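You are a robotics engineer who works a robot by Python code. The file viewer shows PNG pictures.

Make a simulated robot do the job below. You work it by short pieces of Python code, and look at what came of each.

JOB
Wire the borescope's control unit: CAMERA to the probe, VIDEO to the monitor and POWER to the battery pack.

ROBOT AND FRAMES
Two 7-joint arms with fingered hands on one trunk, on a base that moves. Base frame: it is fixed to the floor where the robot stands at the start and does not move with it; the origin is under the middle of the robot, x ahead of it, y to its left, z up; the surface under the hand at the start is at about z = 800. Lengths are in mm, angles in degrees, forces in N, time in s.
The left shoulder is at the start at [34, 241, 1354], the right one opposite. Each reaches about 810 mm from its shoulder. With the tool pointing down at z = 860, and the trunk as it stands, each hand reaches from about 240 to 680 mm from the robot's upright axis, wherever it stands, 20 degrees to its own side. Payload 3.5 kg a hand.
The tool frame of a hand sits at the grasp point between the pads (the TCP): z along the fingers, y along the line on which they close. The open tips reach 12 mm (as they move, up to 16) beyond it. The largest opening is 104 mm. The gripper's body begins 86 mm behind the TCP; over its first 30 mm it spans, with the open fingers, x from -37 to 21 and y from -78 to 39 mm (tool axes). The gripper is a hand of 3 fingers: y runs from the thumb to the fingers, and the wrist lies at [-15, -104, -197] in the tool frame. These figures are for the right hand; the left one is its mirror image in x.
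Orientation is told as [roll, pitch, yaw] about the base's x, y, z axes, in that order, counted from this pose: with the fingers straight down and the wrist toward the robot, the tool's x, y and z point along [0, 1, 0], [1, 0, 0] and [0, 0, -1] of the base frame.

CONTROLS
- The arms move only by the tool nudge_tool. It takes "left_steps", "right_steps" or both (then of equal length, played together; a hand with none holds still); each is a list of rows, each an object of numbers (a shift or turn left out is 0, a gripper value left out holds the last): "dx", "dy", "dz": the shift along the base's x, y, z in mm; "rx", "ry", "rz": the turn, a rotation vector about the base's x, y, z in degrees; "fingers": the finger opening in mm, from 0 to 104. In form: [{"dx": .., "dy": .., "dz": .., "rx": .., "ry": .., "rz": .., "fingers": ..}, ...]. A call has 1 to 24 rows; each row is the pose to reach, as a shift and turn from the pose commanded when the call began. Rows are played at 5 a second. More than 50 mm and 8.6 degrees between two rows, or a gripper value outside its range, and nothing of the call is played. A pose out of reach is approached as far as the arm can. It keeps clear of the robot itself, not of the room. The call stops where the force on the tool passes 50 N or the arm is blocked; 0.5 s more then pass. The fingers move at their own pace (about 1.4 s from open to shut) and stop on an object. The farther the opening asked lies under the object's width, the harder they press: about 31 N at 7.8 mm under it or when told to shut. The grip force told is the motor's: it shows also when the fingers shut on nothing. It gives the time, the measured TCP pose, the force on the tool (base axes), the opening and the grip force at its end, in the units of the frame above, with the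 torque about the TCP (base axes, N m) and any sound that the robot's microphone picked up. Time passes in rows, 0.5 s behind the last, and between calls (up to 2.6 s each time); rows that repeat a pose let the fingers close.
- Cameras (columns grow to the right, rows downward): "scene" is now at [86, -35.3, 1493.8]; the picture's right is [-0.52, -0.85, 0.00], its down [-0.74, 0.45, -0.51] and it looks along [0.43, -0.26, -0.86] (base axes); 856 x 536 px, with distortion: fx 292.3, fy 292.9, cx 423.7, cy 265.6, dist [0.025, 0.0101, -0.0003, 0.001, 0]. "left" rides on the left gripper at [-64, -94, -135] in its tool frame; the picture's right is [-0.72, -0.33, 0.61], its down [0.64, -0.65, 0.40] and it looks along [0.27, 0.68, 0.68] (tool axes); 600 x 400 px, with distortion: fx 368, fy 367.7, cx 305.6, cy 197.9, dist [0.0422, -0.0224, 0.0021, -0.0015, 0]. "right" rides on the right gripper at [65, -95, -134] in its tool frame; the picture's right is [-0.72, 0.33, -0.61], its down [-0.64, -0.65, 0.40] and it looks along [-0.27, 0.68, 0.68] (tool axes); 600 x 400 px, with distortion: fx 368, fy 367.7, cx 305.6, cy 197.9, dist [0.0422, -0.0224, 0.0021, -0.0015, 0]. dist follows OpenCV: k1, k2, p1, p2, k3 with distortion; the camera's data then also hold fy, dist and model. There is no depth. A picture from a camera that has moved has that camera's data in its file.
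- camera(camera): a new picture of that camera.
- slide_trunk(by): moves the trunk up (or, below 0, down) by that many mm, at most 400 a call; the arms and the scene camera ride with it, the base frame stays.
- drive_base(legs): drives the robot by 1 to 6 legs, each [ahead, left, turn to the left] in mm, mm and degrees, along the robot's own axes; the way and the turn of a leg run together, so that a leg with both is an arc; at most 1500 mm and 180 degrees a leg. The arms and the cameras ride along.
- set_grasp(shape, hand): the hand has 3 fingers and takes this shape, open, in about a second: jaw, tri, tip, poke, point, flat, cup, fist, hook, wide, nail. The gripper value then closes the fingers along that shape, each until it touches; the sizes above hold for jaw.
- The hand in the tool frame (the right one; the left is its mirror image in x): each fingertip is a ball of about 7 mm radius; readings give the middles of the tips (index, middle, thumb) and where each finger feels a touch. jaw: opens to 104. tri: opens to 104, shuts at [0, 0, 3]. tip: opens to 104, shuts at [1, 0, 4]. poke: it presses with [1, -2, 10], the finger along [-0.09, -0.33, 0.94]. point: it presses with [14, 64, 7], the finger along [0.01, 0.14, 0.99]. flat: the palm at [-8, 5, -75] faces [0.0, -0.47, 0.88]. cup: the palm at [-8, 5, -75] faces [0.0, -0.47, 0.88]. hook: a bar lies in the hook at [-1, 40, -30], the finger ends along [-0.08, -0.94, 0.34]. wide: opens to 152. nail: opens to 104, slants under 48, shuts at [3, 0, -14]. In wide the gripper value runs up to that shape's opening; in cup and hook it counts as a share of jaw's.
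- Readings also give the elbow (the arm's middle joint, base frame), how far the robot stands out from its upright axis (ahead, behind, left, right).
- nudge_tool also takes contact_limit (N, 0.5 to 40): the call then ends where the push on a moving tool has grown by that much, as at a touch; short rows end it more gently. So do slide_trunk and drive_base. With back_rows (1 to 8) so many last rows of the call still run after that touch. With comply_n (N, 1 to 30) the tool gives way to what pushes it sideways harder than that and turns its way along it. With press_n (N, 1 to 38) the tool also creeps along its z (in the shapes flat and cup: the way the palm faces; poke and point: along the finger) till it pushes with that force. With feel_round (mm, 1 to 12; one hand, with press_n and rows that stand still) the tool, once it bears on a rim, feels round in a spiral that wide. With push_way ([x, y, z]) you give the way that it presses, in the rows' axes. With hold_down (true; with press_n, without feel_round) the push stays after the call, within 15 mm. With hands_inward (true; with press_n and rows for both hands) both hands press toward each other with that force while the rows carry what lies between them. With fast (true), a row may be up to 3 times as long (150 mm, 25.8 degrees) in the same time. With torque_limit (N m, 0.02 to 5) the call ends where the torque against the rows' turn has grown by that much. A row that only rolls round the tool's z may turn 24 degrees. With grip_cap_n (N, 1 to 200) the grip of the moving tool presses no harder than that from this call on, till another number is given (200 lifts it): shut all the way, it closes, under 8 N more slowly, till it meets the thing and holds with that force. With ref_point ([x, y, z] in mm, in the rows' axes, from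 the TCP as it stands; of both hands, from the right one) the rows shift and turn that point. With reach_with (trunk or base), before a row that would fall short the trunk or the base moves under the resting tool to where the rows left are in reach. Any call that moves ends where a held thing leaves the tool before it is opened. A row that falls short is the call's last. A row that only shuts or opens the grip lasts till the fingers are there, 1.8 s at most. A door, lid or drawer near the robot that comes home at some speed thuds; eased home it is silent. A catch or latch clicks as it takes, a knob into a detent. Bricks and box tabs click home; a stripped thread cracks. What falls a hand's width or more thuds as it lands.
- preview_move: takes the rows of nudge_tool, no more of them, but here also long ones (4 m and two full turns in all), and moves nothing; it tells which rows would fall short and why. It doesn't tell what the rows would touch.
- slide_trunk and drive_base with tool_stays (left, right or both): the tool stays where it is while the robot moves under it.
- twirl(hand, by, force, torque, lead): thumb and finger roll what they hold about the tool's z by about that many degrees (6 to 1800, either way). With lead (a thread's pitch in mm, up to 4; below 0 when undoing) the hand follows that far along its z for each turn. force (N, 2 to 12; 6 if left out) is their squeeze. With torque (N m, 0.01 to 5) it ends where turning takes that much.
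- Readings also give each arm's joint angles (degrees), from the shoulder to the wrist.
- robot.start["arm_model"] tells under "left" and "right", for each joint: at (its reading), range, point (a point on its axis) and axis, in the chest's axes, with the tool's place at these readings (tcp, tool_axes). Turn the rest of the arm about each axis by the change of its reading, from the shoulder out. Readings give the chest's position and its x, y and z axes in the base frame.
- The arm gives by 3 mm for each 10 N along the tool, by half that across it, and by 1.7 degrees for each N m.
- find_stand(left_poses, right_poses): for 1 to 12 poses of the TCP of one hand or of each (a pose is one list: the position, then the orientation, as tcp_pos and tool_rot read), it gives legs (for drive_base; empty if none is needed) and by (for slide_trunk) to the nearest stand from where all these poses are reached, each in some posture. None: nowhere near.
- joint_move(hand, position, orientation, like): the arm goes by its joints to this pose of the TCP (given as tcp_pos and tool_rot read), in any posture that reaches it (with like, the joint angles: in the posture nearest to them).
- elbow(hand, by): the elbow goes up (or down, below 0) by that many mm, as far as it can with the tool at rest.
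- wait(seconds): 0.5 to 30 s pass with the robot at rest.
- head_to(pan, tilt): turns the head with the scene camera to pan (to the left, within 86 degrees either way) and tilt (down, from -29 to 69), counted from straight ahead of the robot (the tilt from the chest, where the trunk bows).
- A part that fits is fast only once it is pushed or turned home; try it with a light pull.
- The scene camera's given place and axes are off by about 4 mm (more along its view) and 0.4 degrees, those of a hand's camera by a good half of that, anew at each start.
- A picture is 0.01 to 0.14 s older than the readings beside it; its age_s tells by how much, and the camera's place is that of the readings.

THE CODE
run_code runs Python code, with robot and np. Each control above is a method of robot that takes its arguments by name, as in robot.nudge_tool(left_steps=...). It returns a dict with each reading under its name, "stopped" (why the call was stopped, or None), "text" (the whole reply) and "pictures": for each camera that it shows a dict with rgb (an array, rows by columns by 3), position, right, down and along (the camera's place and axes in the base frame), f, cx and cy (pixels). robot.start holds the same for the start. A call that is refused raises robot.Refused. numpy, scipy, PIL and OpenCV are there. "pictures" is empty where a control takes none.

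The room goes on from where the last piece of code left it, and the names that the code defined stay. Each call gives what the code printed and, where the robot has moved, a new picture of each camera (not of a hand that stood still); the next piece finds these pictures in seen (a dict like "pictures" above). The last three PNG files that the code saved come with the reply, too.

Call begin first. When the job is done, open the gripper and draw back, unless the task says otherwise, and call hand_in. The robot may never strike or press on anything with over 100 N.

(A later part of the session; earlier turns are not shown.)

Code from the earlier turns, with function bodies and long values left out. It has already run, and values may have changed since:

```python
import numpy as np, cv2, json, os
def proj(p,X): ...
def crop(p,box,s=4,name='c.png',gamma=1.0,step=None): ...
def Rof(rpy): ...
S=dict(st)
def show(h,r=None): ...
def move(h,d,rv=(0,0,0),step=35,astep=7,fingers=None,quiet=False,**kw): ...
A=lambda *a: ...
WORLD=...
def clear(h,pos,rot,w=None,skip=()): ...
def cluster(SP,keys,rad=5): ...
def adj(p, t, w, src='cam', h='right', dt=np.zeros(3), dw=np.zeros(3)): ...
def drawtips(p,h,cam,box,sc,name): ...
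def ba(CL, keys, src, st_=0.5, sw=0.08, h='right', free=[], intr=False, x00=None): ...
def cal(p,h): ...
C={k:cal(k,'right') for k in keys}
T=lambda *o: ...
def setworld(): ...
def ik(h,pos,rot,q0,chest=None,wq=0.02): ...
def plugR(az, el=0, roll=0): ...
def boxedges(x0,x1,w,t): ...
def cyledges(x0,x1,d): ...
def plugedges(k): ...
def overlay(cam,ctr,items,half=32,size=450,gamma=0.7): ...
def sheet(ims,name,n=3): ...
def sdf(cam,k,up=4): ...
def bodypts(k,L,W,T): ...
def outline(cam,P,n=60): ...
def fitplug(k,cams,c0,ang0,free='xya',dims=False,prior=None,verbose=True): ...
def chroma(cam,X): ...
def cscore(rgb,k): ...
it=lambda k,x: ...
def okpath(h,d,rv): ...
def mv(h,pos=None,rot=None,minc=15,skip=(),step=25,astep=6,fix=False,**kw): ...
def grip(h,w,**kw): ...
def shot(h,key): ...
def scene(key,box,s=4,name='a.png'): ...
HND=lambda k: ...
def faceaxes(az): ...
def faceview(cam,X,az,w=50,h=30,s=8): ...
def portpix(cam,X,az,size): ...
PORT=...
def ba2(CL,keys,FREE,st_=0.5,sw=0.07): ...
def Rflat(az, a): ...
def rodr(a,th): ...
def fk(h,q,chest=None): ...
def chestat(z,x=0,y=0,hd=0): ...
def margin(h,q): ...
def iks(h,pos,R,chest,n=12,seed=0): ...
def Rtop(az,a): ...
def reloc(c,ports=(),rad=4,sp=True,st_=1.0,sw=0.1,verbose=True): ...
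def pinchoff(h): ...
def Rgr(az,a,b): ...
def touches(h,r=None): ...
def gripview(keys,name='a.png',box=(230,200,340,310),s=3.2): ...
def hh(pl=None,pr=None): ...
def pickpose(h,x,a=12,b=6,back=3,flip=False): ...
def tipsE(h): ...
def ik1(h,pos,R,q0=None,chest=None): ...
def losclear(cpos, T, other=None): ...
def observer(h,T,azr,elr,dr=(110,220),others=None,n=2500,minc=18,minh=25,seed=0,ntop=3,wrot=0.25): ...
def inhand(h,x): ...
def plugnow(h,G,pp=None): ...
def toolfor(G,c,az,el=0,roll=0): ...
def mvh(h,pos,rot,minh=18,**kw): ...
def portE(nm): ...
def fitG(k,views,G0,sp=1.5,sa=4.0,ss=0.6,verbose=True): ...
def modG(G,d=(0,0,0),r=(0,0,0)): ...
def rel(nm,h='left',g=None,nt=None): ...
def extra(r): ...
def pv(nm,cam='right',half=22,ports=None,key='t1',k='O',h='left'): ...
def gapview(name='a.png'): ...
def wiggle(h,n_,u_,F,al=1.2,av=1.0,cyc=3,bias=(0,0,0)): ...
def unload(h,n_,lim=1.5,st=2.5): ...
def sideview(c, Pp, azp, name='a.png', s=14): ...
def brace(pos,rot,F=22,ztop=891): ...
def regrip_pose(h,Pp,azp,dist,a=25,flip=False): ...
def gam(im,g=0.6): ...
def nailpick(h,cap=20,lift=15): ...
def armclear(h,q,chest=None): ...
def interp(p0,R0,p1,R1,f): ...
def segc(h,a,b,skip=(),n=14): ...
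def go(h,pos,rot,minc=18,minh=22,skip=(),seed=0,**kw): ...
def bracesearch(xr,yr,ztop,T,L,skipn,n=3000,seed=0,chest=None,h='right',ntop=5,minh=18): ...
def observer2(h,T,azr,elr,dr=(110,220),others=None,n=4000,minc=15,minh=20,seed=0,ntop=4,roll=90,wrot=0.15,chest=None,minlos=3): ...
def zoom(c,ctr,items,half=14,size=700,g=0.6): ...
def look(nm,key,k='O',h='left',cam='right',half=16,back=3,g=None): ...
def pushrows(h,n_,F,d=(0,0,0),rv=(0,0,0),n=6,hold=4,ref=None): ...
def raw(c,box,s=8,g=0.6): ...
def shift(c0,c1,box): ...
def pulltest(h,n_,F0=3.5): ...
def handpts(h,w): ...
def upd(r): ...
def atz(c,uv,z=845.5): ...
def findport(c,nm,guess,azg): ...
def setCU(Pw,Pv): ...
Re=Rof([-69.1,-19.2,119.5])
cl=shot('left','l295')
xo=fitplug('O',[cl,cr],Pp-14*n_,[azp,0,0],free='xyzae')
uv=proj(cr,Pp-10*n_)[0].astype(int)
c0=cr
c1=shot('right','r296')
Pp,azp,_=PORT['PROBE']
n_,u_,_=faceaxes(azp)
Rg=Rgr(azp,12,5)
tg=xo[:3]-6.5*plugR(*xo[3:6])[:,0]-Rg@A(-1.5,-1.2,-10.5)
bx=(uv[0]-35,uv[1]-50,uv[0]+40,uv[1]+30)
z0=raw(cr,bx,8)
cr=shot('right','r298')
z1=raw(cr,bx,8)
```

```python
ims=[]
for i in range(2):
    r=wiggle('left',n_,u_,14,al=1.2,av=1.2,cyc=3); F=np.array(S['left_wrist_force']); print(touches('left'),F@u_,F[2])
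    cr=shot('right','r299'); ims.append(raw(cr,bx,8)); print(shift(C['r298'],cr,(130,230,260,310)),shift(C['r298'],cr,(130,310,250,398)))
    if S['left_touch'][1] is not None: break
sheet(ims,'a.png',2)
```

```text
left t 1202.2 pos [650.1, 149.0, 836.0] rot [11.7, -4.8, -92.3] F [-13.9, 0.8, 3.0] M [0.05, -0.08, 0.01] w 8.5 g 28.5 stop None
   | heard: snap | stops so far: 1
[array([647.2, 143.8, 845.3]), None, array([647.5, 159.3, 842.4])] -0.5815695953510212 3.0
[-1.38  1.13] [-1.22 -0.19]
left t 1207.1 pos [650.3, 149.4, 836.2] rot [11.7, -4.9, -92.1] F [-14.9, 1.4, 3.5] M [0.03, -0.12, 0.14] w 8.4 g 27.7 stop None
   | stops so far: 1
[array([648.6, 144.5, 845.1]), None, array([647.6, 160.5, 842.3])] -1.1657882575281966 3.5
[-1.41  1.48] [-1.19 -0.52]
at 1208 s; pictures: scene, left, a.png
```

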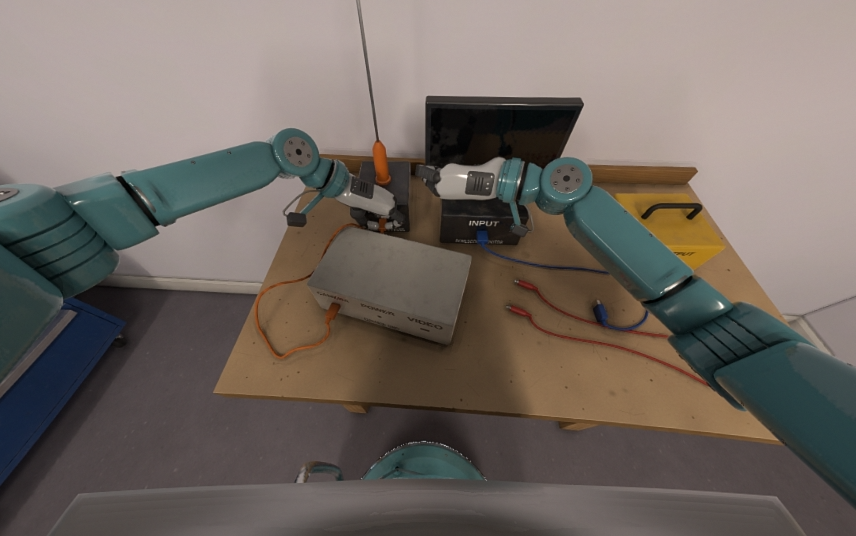

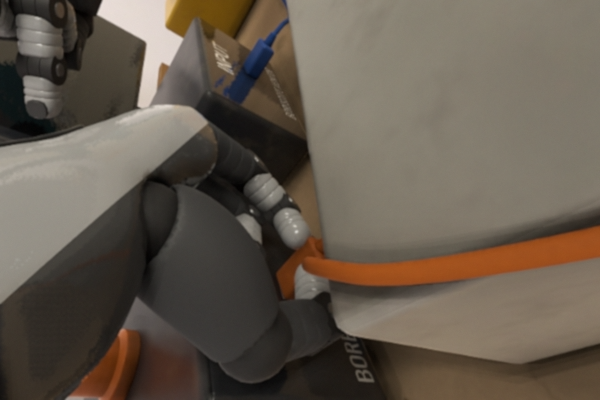

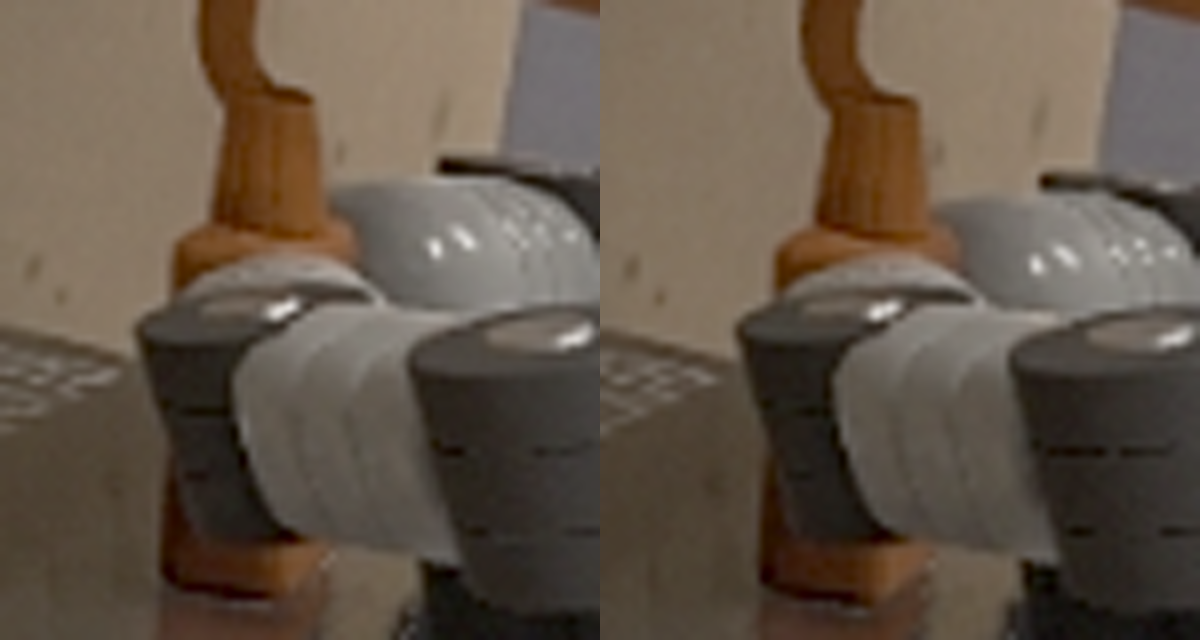

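```python
r=pushrows('left',n_,3,d=(0,0,1.2),n=4,hold=6); F=np.array(S['left_wrist_force']); print(F@u_,F[2])
grip('left',26); move('left',A(-1,0,25),step=4,contact_limit=4); move('left',A(0,0,45),step=8,contact_limit=4)
cr=shot('right','r300'); cl=shot('left','l300')
sheet([raw(C['r296'],bx,8),raw(cr,bx,8)],'a.png',2)
sheet([overlay(c,Pp-10*n_,[],half=25,size=600) for c in (C['l295'],cl)],'b.png',2)
```

```text
left t 1209.8 pos [647.2, 152.9, 837.1] rot [11.9, -4.8, -91.6] F [-3.3, 1.8, -0.6] M [-0.03, 0.01, 0.15] w 7.6 g 27.8 stop None
   | stops so far: 1
-1.747943791337981 -0.6
left t 1211.2 pos [649.7, 150.1, 837.8] rot [12.1, -4.9, -91.9] F [0.8, 1.0, -0.9] M [-0.03, -0.01, 0.02] w 26.2 g 0.0 stop None
   tips [[-1.6, 22.0, -12.4], [9.5, -4.1, -47.5], [-2.4, -20.7, -15.3]] None
left t 1213.2 pos [649.3, 150.4, 863.2] rot [12.2, -4.9, -91.9] F [0.5, -0.1, 0.2] M [0.04, 0.03, -0.02] w 25.7 g 0.0 stop None
left t 1215.4 pos [649.2, 150.8, 909.3] rot [12.1, -4.9, -91.9] F [-0.3, 0.0, -0.1] M [-0.02, 0.01, -0.01] w 25.7 g 0.1 stop None
at 1216 s; pictures: scene, left, a.png, b.png
```

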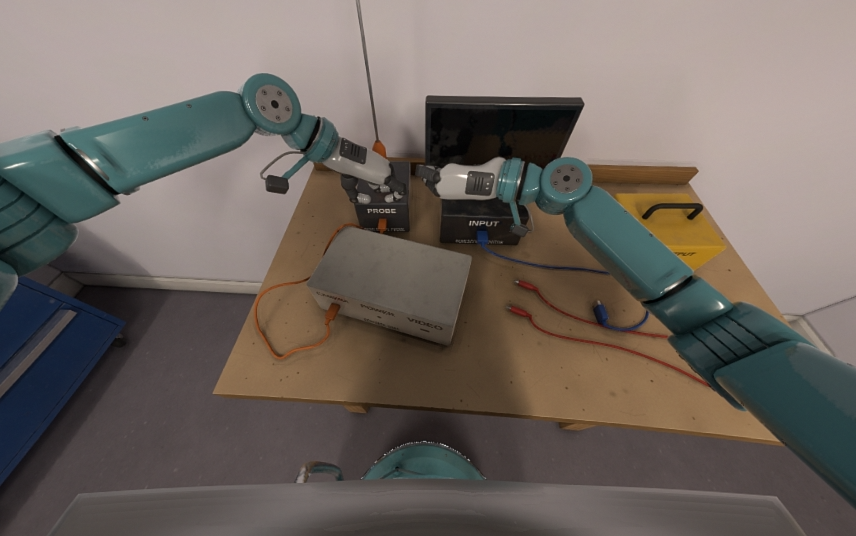

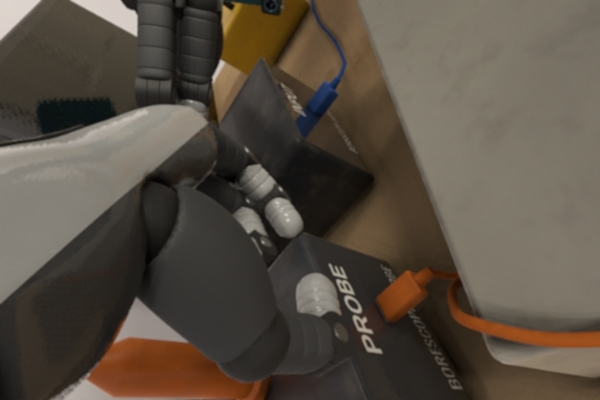

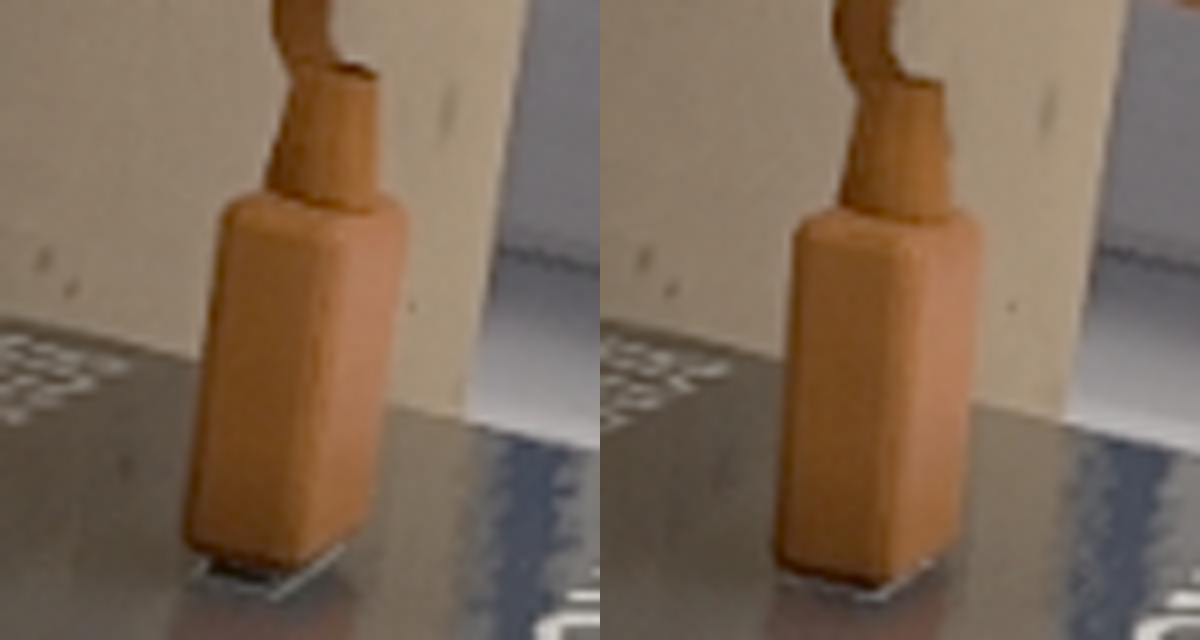

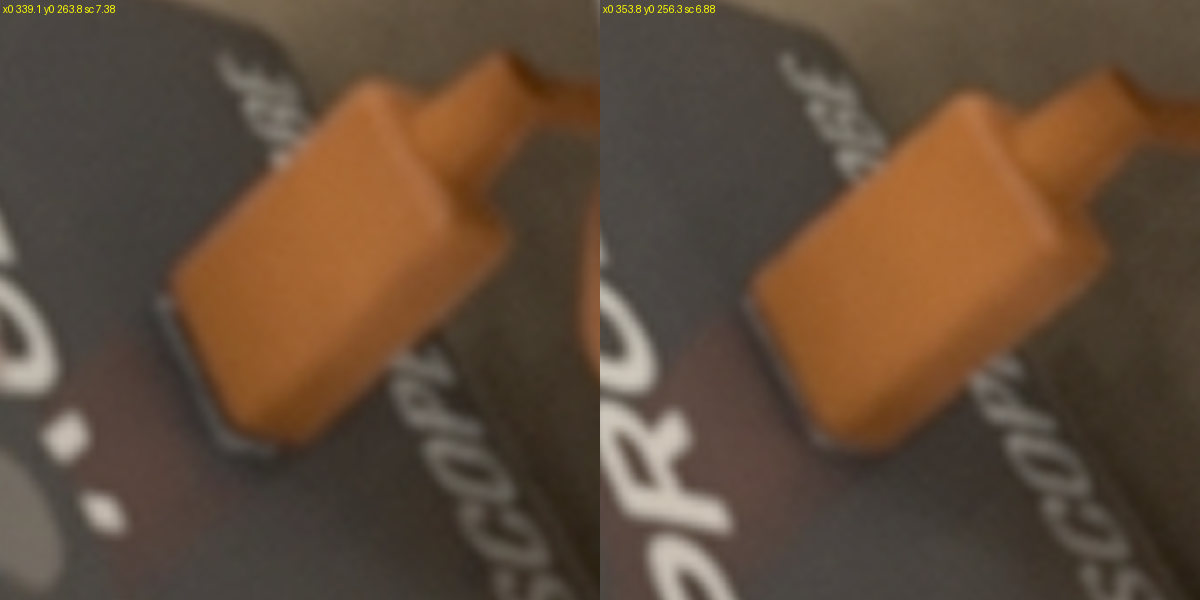

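```python
xo=fitplug('O',[cl,cr],Pp-14*n_,[azp,0,0],free='xyzae')
grip('left',16)
Rg=Rgr(azp,6,5); tg=xo[:3]-22.5*plugR(*xo[3:6])[:,0]-Rg@A(-3,-1.6,-13.8); print(tg,clear('left',tg,Rg,16))
mvh('left',tg+A(8,0,50),Rg,step=8,skip=('cu','probe'),contact_limit=3)
mvh('left',tg+A(0,0,12),Rg,step=4,skip=('cu','probe'),contact_limit=3)
cr=shot('right','r301'); cl=shot('left','l301'); show('left')
crop(cr,(60,0,260,170),6,'b.png',0.6)
```

```text
O c [651.01 151.75 844.98] az,el,roll [-2.19  0.62  0.  ] dims [28. 16.  9.] med|r| 0.56
left t 1217.7 pos [649.2, 150.8, 909.0] rot [12.1, -4.9, -91.9] F [-0.6, 0.3, -0.4] M [0.0, 0.0, 0.0] w 15.9 g 0.1 stop None
   tips [[-2.9, 14.9, -14.2], [9.0, -4.0, -46.7], [-1.7, -15.7, -15.2]] None
[632.89 149.74 831.52] {'table': 35.8, 'cu': 4.2, 'mon': 72.0, 'screen': 70.1, 'probe': 14.9, 'rod': 47.2, 'bat': 423.2}
left t 1219.3 pos [640.8, 149.6, 881.1] rot [6.1, -5.1, -91.3] F [-0.5, -0.7, -0.5] M [0.0, -0.01, 0.03] w 16.3 g 0.1 stop None
   q [85.4, 31.7, -83.8, 75.4, 110.9, -55.4, -61.0] {'rod': 39.3}
left t 1221.7 pos [632.5, 150.0, 843.7] rot [6.0, -4.9, -91.8] F [0.3, -0.1, 0.5] M [0.0, 0.0, 0.02] w 16.3 g 0.1 stop None
   q [81.2, 31.5, -83.9, 74.7, 109.3, -53.1, -63.3] {'rod': 39.6}
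left t 1222.7 pos [632.4, 149.8, 843.9] rot [6.0, -4.8, -91.7] F [0.7, 0.0, 1.4] M [0.01, 0.04, -0.01] w 16.3 g 0.0 stop None
at 1223 s; pictures: scene, left, b.png
```

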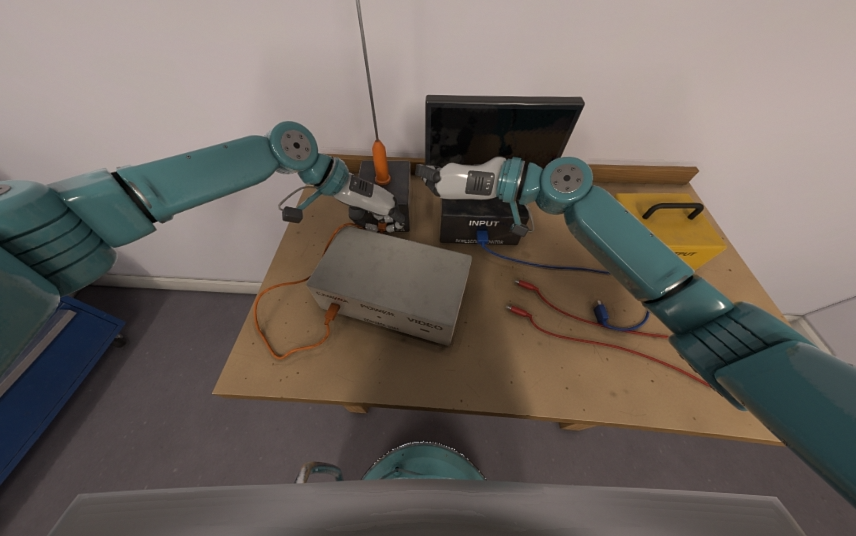

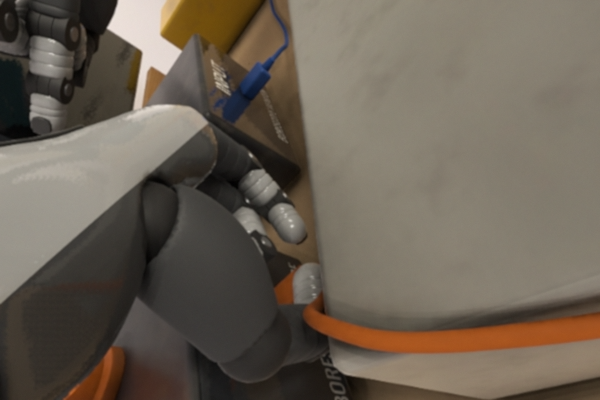

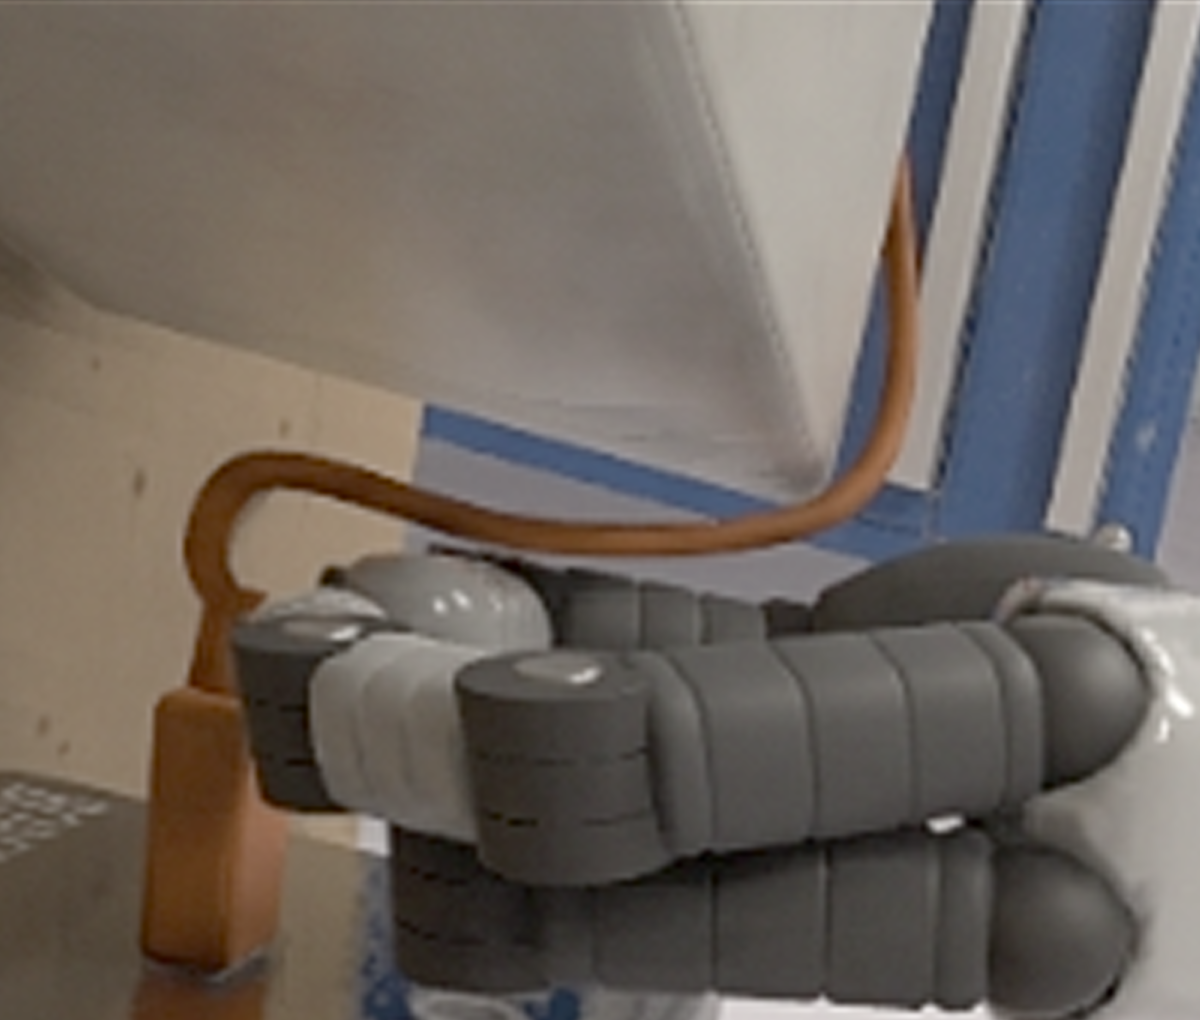

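```python
mvh('left',tg+A(0,0,0.5),Rg,step=3,skip=('cu','probe'),contact_limit=3)
grip('left',4); print(touches('left'))
r=pushrows('left',n_,6,n=2,hold=8); print(touches('left'))
cr=shot('right','r302'); z0=raw(cr,bx,8)
r=wiggle('left',n_,u_,13,al=0.9,av=0.9,cyc=3); F=np.array(S['left_wrist_force']); print(touches('left'),F@u_,F[2])
cr=shot('right','r303'); z1=raw(cr,bx,8)
sheet([z0,z1],'a.png',2)
```

```text
left t 1223.9 pos [634.5, 150.8, 831.1] rot [6.0, -4.8, -91.7] F [0.3, 0.8, -0.5] M [0.01, 0.03, 0.03] w 16.3 g 0.1 stop None
   q [79.9, 30.8, -83.7, 73.3, 109.2, -52.7, -64.8] {'table': 36.3}
left t 1225.5 pos [634.1, 150.6, 831.4] rot [6.0, -4.8, -91.7] F [-0.5, -0.1, 0.6] M [0.02, 0.01, 0.01] w 2.0 g 2.3 stop None
   tips [[-4.2, 6.4, -14.3], [8.0, -2.7, -54.2], [-2.9, -10.6, -15.4]] [[-4.4, 0.2, -12.6], None, [-2.0, -5.1, -13.6]]
[array([628.4, 151.6, 843.4]), None, array([630.9, 156.9, 844.2])]
left t 1227.6 pos [636.3, 149.6, 831.6] rot [6.0, -4.8, -91.7] F [-5.6, 0.2, 1.6] M [-0.02, -0.07, 0.04] w 1.8 g 0.6 stop None
   | stops so far: 1
[array([633.3, 148.4, 843.3]), None, array([633.8, 157.3, 843.8])]
left t 1232.5 pos [637.2, 149.0, 833.1] rot [5.8, -4.8, -91.7] F [-12.3, -0.2, 0.5] M [0.0, -0.14, 0.03] w 2.3 g 0.5 stop None
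   | stops so far: 1
[array([636. , 146.1, 845.6]), None, array([635.6, 158. , 845.5])] 0.39317532943172645 0.5
at 1233 s; pictures: scene, left, a.png
```

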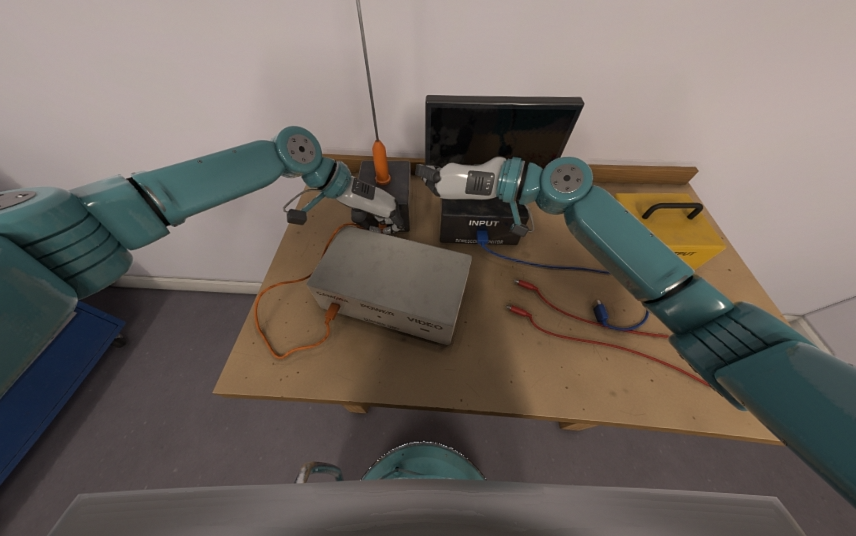

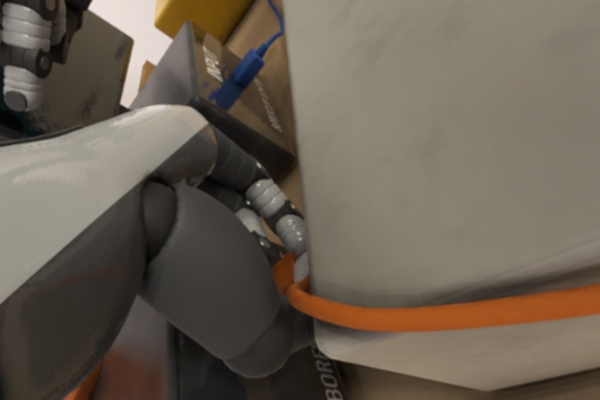

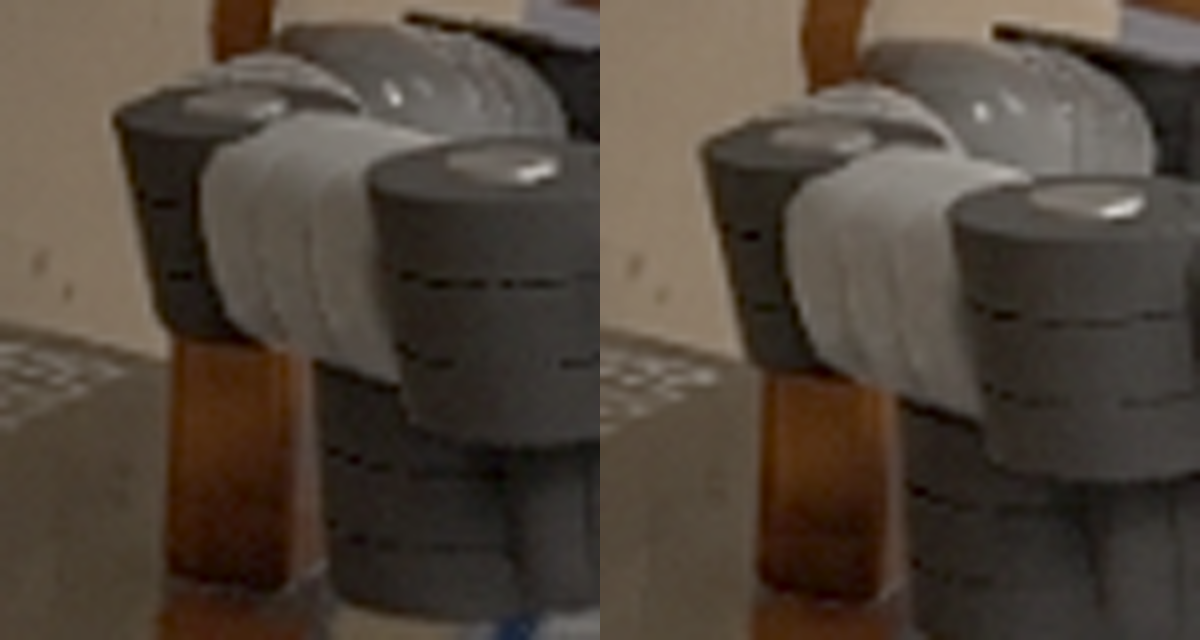

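```python
r=pushrows('left',n_,2,n=2,hold=8)
grip('left',16); move('left',A(0,0,14),step=3,contact_limit=3); move('left',A(8,0,55),step=7,contact_limit=4)
cr=shot('right','r304'); cl=shot('left','l304')
sheet([raw(C['r300'],bx,8),raw(cr,bx,8)],'a.png',2)
```

```text
left t 1235.3 pos [636.6, 149.8, 832.9] rot [5.9, -4.8, -91.3] F [-1.2, 0.0, 0.7] M [-0.04, -0.02, -0.01] w 1.4 g 0.5 stop None
   | stops so far: 1
left t 1236.5 pos [636.9, 149.7, 832.7] rot [5.9, -4.8, -91.5] F [0.6, 0.2, 0.2] M [0.01, 0.01, -0.03] w 15.5 g 0.1 stop None
   tips [[-3.3, 15.6, -13.5], [7.8, -4.9, -47.3], [-3.4, -16.4, -14.6]] None
left t 1237.9 pos [635.8, 151.1, 845.4] rot [5.9, -4.8, -91.5] F [0.4, -0.2, -0.4] M [-0.01, 0.04, -0.03] w 15.3 g 0.1 stop None
left t 1240.6 pos [645.1, 150.3, 901.0] rot [5.9, -4.8, -91.4] F [0.2, -0.1, 0.1] M [-0.02, 0.04, 0.02] w 15.3 g 0.1 stop None
at 1242 s; pictures: scene, left, a.png
```

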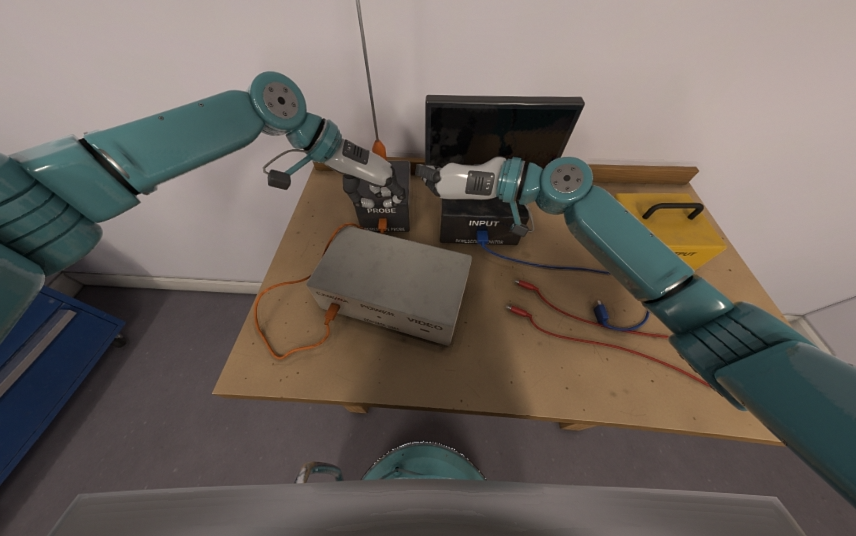

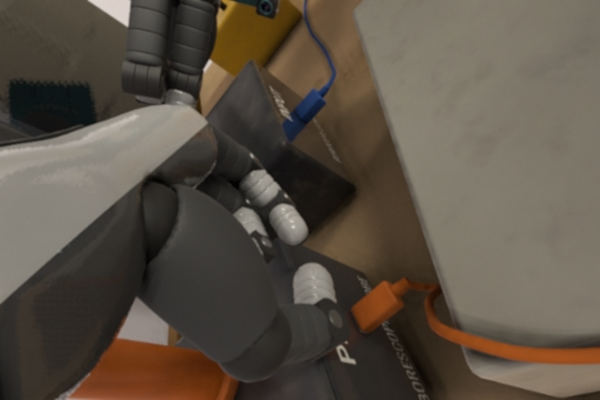

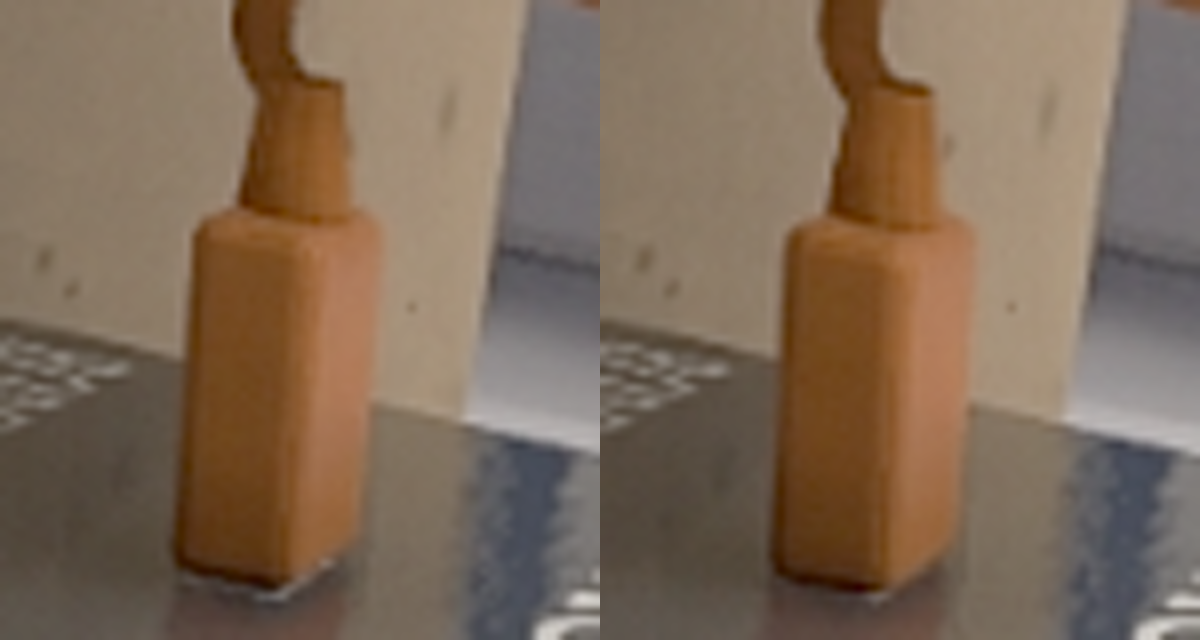

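```python
go('left',A(560,230,985),Rgr(-5,8,5),step=20)
go('right',A(590,10,995),Re,step=15)
go('right',A(520,-60,1000),Rof([-30,-20,70]))
go('left',A(500,260,1000),Rgr(-10,8,5),step=20)
r=upd(robot.slide_trunk(by=75,tool_stays='both')); print(r['stopped'],r['chest position'])
r=upd(robot.drive_base(legs=[[-68,20,0]])); print(r['stopped'],r['robot x, y, heading']); show('left'); show('right')
P,az,_=PORT['CAMERA']; n,u,_=faceaxes(az)
Rg=Rgr(az,10,5); tg=P-36*n-Rg@A(-3,-1.6,-13.8); print(ik1('left',tg,Rg))
ob=observer2('right',P-4*n,(50,60),(-26,-14),dr=(140,260),n=3000,others=[(tg,Rg),(tg+A(0,0,60),Rg)],ntop=5,minc=20,minh=25)
```

```text
left t 1243.7 pos [560.5, 229.1, 985.7] rot [8.0, -5.2, -95.9] F [-0.7, 0.5, 0.1] M [-0.01, -0.01, -0.01] w 15.3 g 0.0 stop None
   q [90.9, 53.9, -76.5, 101.7, 114.9, -64.8, -55.9] {'cu': 35.4, 'probe': 22.7, 'rod': 34.7}
right t 1245.7 pos [589.1, 9.0, 993.8] rot [-68.9, -18.9, 119.3] F [0.0, 0.1, -0.2] M [-0.01, -0.04, -0.01] w 0.0 g 0.1 stop None
   q [42.3, 44.4, -40.0, 114.2, 107.0, -31.3, -110.5] {'mon': 34.0, 'screen': 20.9}
right t 1248.1 pos [520.8, -59.1, 1000.9] rot [-30.1, -19.9, 70.2] F [-0.5, -1.0, 0.0] M [0.01, 0.01, 0.01] w 0.0 g 0.1 stop None
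   q [41.1, 51.5, -30.5, 143.7, 48.2, -61.5, -5.7] {}
left t 1249.2 pos [499.8, 261.7, 1001.4] rot [8.4, -4.7, -100.6] F [-0.2, -0.3, -0.3] M [0.03, -0.02, 0.01] w 15.3 g 0.0 stop None
   q [90.1, 64.9, -72.8, 114.1, 118.9, -68.2, -57.7] {}
None [111.0, 65.6, 1234.2]
None [6.0, 85.6, -0.2]
left t 1252.4 pos [429.7, 282.0, 999.7] rot [8.3, -4.7, -100.6] F [0.3, -0.3, -0.1] M [-0.03, -0.02, 0.02] w 15.3 g 0.0 stop None
right t 1252.4 pos [452.0, -38.7, 1000.7] rot [-30.2, -19.9, 70.3] F [-0.5, 0.2, 0.3] M [0.02, 0.05, -0.02] w 0.0 g 0.0 stop None
(array([ 63.89,  45.73, -84.8 ,  91.59, 108.3 , -49.32, -83.77]), 2.0106310645754827e-05)
84 candidates
tcp [496. 179. 933.] rpy [-27. -54.  86.] az/el/d 60 -19 195 uv [ 59. 301.] cl 26.4 hh 31.0 q [ 47.  24. -75.  87.  28.  13.   3.]
tcp [521. 136. 932.] rpy [-47. -31.  79.] az/el/d 58 -22 203 uv [63. 82.] cl 27.4 hh 40.2 q [ 34.  21. -60. 104. -10. -26.   7.]
tcp [502. 125. 930.] rpy [-59. -25.  79.] az/el/d 52 -16 206 uv [116.  51.] cl 26.7 hh 30.5 q [ 28.  20. -62. 107. -32. -33.  10.]
tcp [510. 138. 929.] rpy [-45. -28.  82.] az/el/d 57 -23 213 uv [ 96. 107.] cl 25.0 hh 36.7 q [ 34.  22. -59. 105.   1. -28.  -5.]
tcp [491. 151. 942.] rpy [-43. -37.  82.] az/el/d 51 -23 215 uv [ 55. 189.] cl 37.3 hh 29.8 q [ 27.  20. -54. 107.   4. -20.  -8.]
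at 1252 s; pictures: scene, right, left
```

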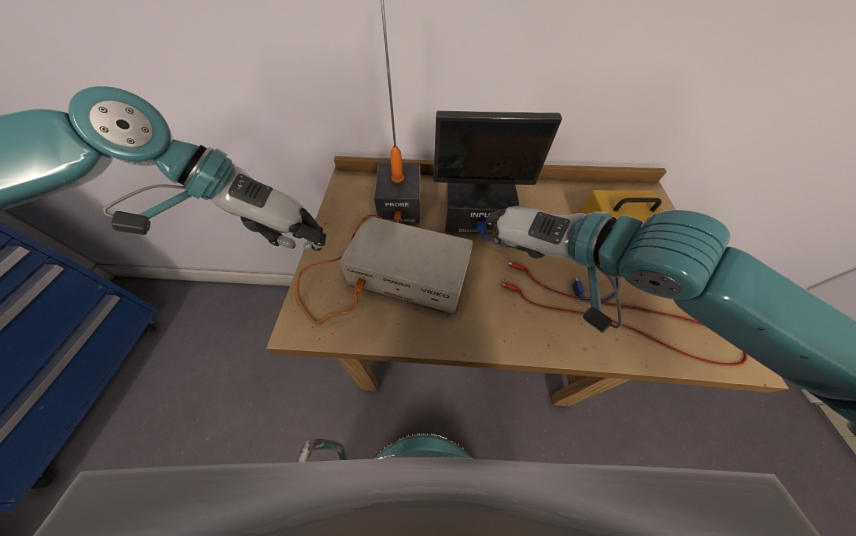

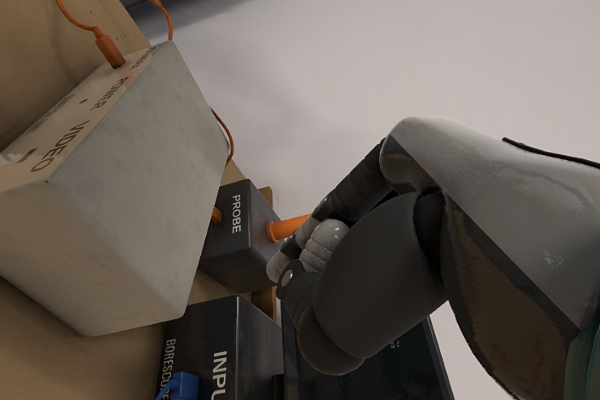

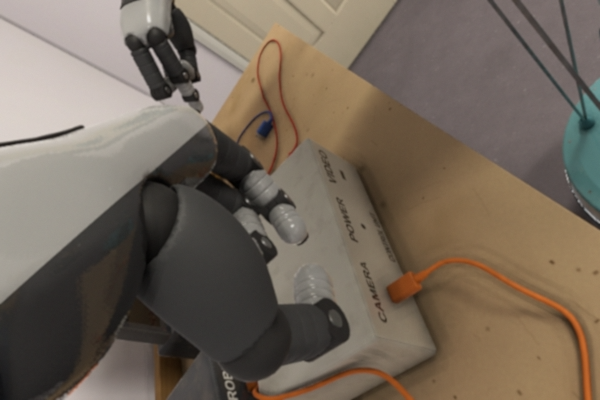

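```python
pe,Re=ob[3]
go('right',pe+A(0,0,4),Re,step=20)
go('left',tg+A(0,0,62),Rg,step=20)
cr=shot('right','r305'); cl=shot('left','l305')
xo=fitplug('O',[cl,cr],P-14*n,[az,0,0],free='xyzae'); print(P-14*n)
uv=proj(cr,P-10*n)[0].astype(int); bx=(uv[0]-40,uv[1]-50,uv[0]+40,uv[1]+35)
sheet([raw(cr,bx,8)],'a.png',1)
```

```text
right t 1255.0 pos [509.3, 138.2, 933.7] rot [-44.8, -27.9, 81.5] F [0.2, 0.2, -0.4] M [-0.04, 0.0, -0.01] w 0.0 g 0.0 stop None
   q [28.6, 17.5, -51.1, 106.1, 10.5, -29.7, -21.1] {'cu': 29.0}
left t 1257.4 pos [438.4, 221.2, 895.9] rot [10.1, -4.7, -107.8] F [0.3, 0.9, -0.7] M [0.02, 0.0, 0.02] w 15.3 g 0.1 stop None
   q [71.4, 49.0, -85.0, 99.0, 108.9, -52.3, -75.8] {'cu': 30.4}
O c [452.14 221.81 845.52] az,el,roll [-15.89  -1.62   0.  ] dims [28. 16.  9.] med|r| 1.02
[452.32 221.28 845.5 ]
at 1258 s; pictures: scene, right, left, a.png
```

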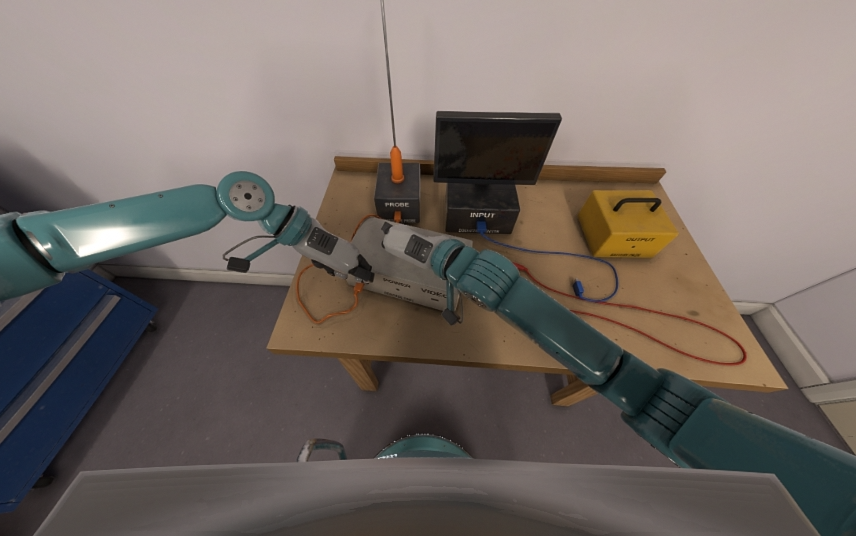

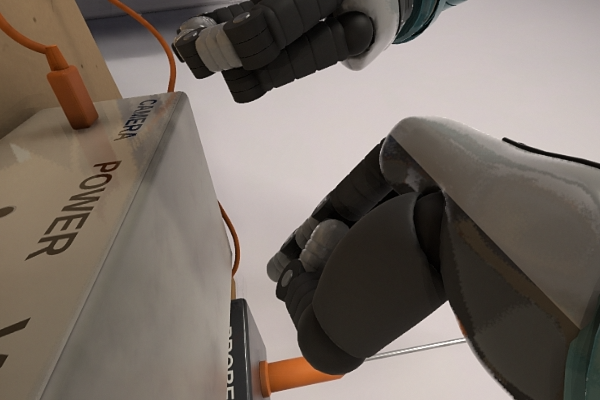

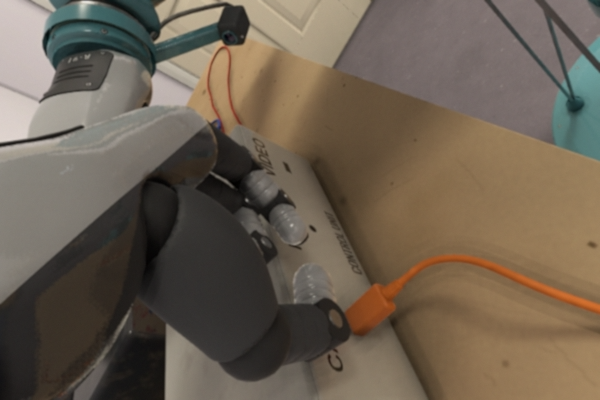

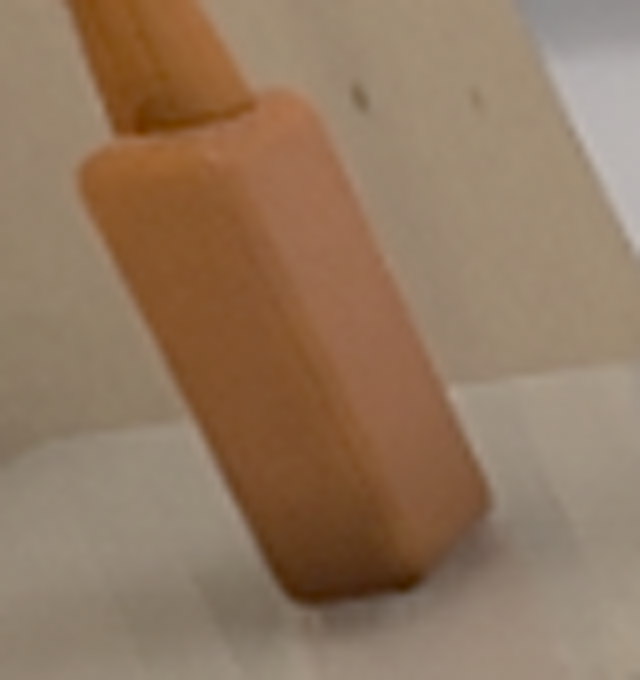

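```python
def cradle(h,xo,n_,u_,a=10,b=5,F=13,w=4,back=22.5,cb=None,flip=False):
    m=1 if h=='left' else -1
    Rg=Rgr(np.degrees(np.arctan2(n_[1],n_[0])),a,b) if not flip else Rgr(np.degrees(np.arctan2(n_[1],n_[0]))+180,-a,b)
    tg=xo[:3]-back*plugR(*xo[3:6])[:,0]-Rg@A(-3*m,-1.6,-13.8)
    mvh(h,tg+A(0,0,14),Rg,step=6,skip=('cu','probe','mon','bat'),contact_limit=3)
    r=mvh(h,tg+A(0,0,0.5),Rg,step=3,skip=('cu','probe','mon','bat'),contact_limit=3)
    if r['stopped']: return r
    grip(h,w); pushrows(h,n_,6,n=2,hold=8); print(touches(h))
    r=wiggle(h,n_,u_,F,al=0.9,av=0.9,cyc=3); Fv=np.array(S[h+'_wrist_force']); print(touches(h),Fv@u_,Fv[2])
    if cb: cb()
    pushrows(h,n_,2,n=2,hold=8); grip(h,16); move(h,A(0,0,14)-n_,step=3,contact_limit=3); move(h,A(0,0,48),step=7,contact_limit=4)
ims=[raw(cr,bx,7)]
cradle('left',xo,n,u,cb=lambda:ims.append(raw(shot('right','r306'),bx,7)))
cr=shot('right','r307'); ims.append(raw(cr,bx,7)); sheet(ims,'a.png',3)
print('plug',shift(C['r305'],cr,(40,50,100,110)),'box',shift(C['r305'],cr,(20,150,130,270)))
```

```text
left t 1260.9 pos [433.0, 224.6, 846.6] rot [10.4, -5.3, -108.2] F [1.2, 0.2, -0.9] M [0.01, 0.01, 0.02] w 15.3 g 0.0 stop None
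   q [65.2, 47.1, -84.8, 93.8, 108.8, -49.8, -82.7] {}
left t 1262.4 pos [433.5, 224.2, 834.1] rot [9.6, -4.8, -108.1] F [0.3, 0.1, -0.1] M [0.01, -0.01, 0.01] w 15.3 g 0.1 stop None
   q [64.2, 45.7, -85.0, 91.6, 108.5, -49.8, -83.6] {'table': 37.8}
left t 1264.0 pos [433.1, 224.2, 834.4] rot [9.5, -5.0, -108.1] F [0.0, 0.9, -0.3] M [-0.01, 0.01, 0.0] w 0.9 g 2.2 stop None
   tips [[-3.9, 5.4, -14.0], [7.8, -3.6, -56.5], [-2.6, -11.2, -15.0]] [[-2.2, -0.5, -10.3], None, [-2.1, -5.2, -11.7]]
left t 1266.2 pos [438.0, 222.6, 833.6] rot [9.4, -5.0, -108.1] F [-3.8, 1.2, 1.2] M [-0.01, -0.06, 0.01] w 0.8 g 0.2 stop None
   | stops so far: 1
[array([435.5, 222.2, 844.6]), None, array([437.9, 231.7, 844.8])]
left t 1270.6 pos [439.7, 223.3, 833.5] rot [9.3, -4.9, -108.2] F [-11.3, 5.8, 0.8] M [-0.04, -0.13, -0.01] w 1.4 g 0.7 stop None
   | stops so far: 1
[array([437.5, 221.1, 843.2]), None, array([439.9, 232.2, 845.4])] -2.2168930596486054 0.8
left t 1273.3 pos [438.1, 223.4, 834.7] rot [9.6, -4.8, -108.0] F [-1.4, 2.4, 0.3] M [-0.04, 0.02, -0.01] w 0.7 g 0.8 stop None
   | stops so far: 1
left t 1274.7 pos [437.8, 222.2, 832.8] rot [9.6, -4.8, -108.0] F [0.4, 0.5, 0.1] M [0.0, -0.02, 0.04] w 18.2 g 0.1 stop None
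   tips [[-2.6, 16.1, -14.0], [9.2, -4.2, -47.0], [-3.5, -16.7, -14.7]] [None, None, [1.2, -10.8, -14.4]]
left t 1276.1 pos [438.1, 223.0, 849.6] rot [9.6, -4.8, -108.0] F [0.8, 0.1, -0.5] M [-0.01, 0.0, -0.02] w 18.2 g 0.1 stop None
left t 1278.5 pos [437.7, 222.4, 895.7] rot [9.7, -4.8, -108.0] F [-0.2, 0.6, -0.1] M [0.01, -0.05, -0.02] w 18.2 g 0.0 stop None
plug [-0.89  0.01] box [0.25 0.22]
at 1279 s; pictures: scene, left, a.png
```

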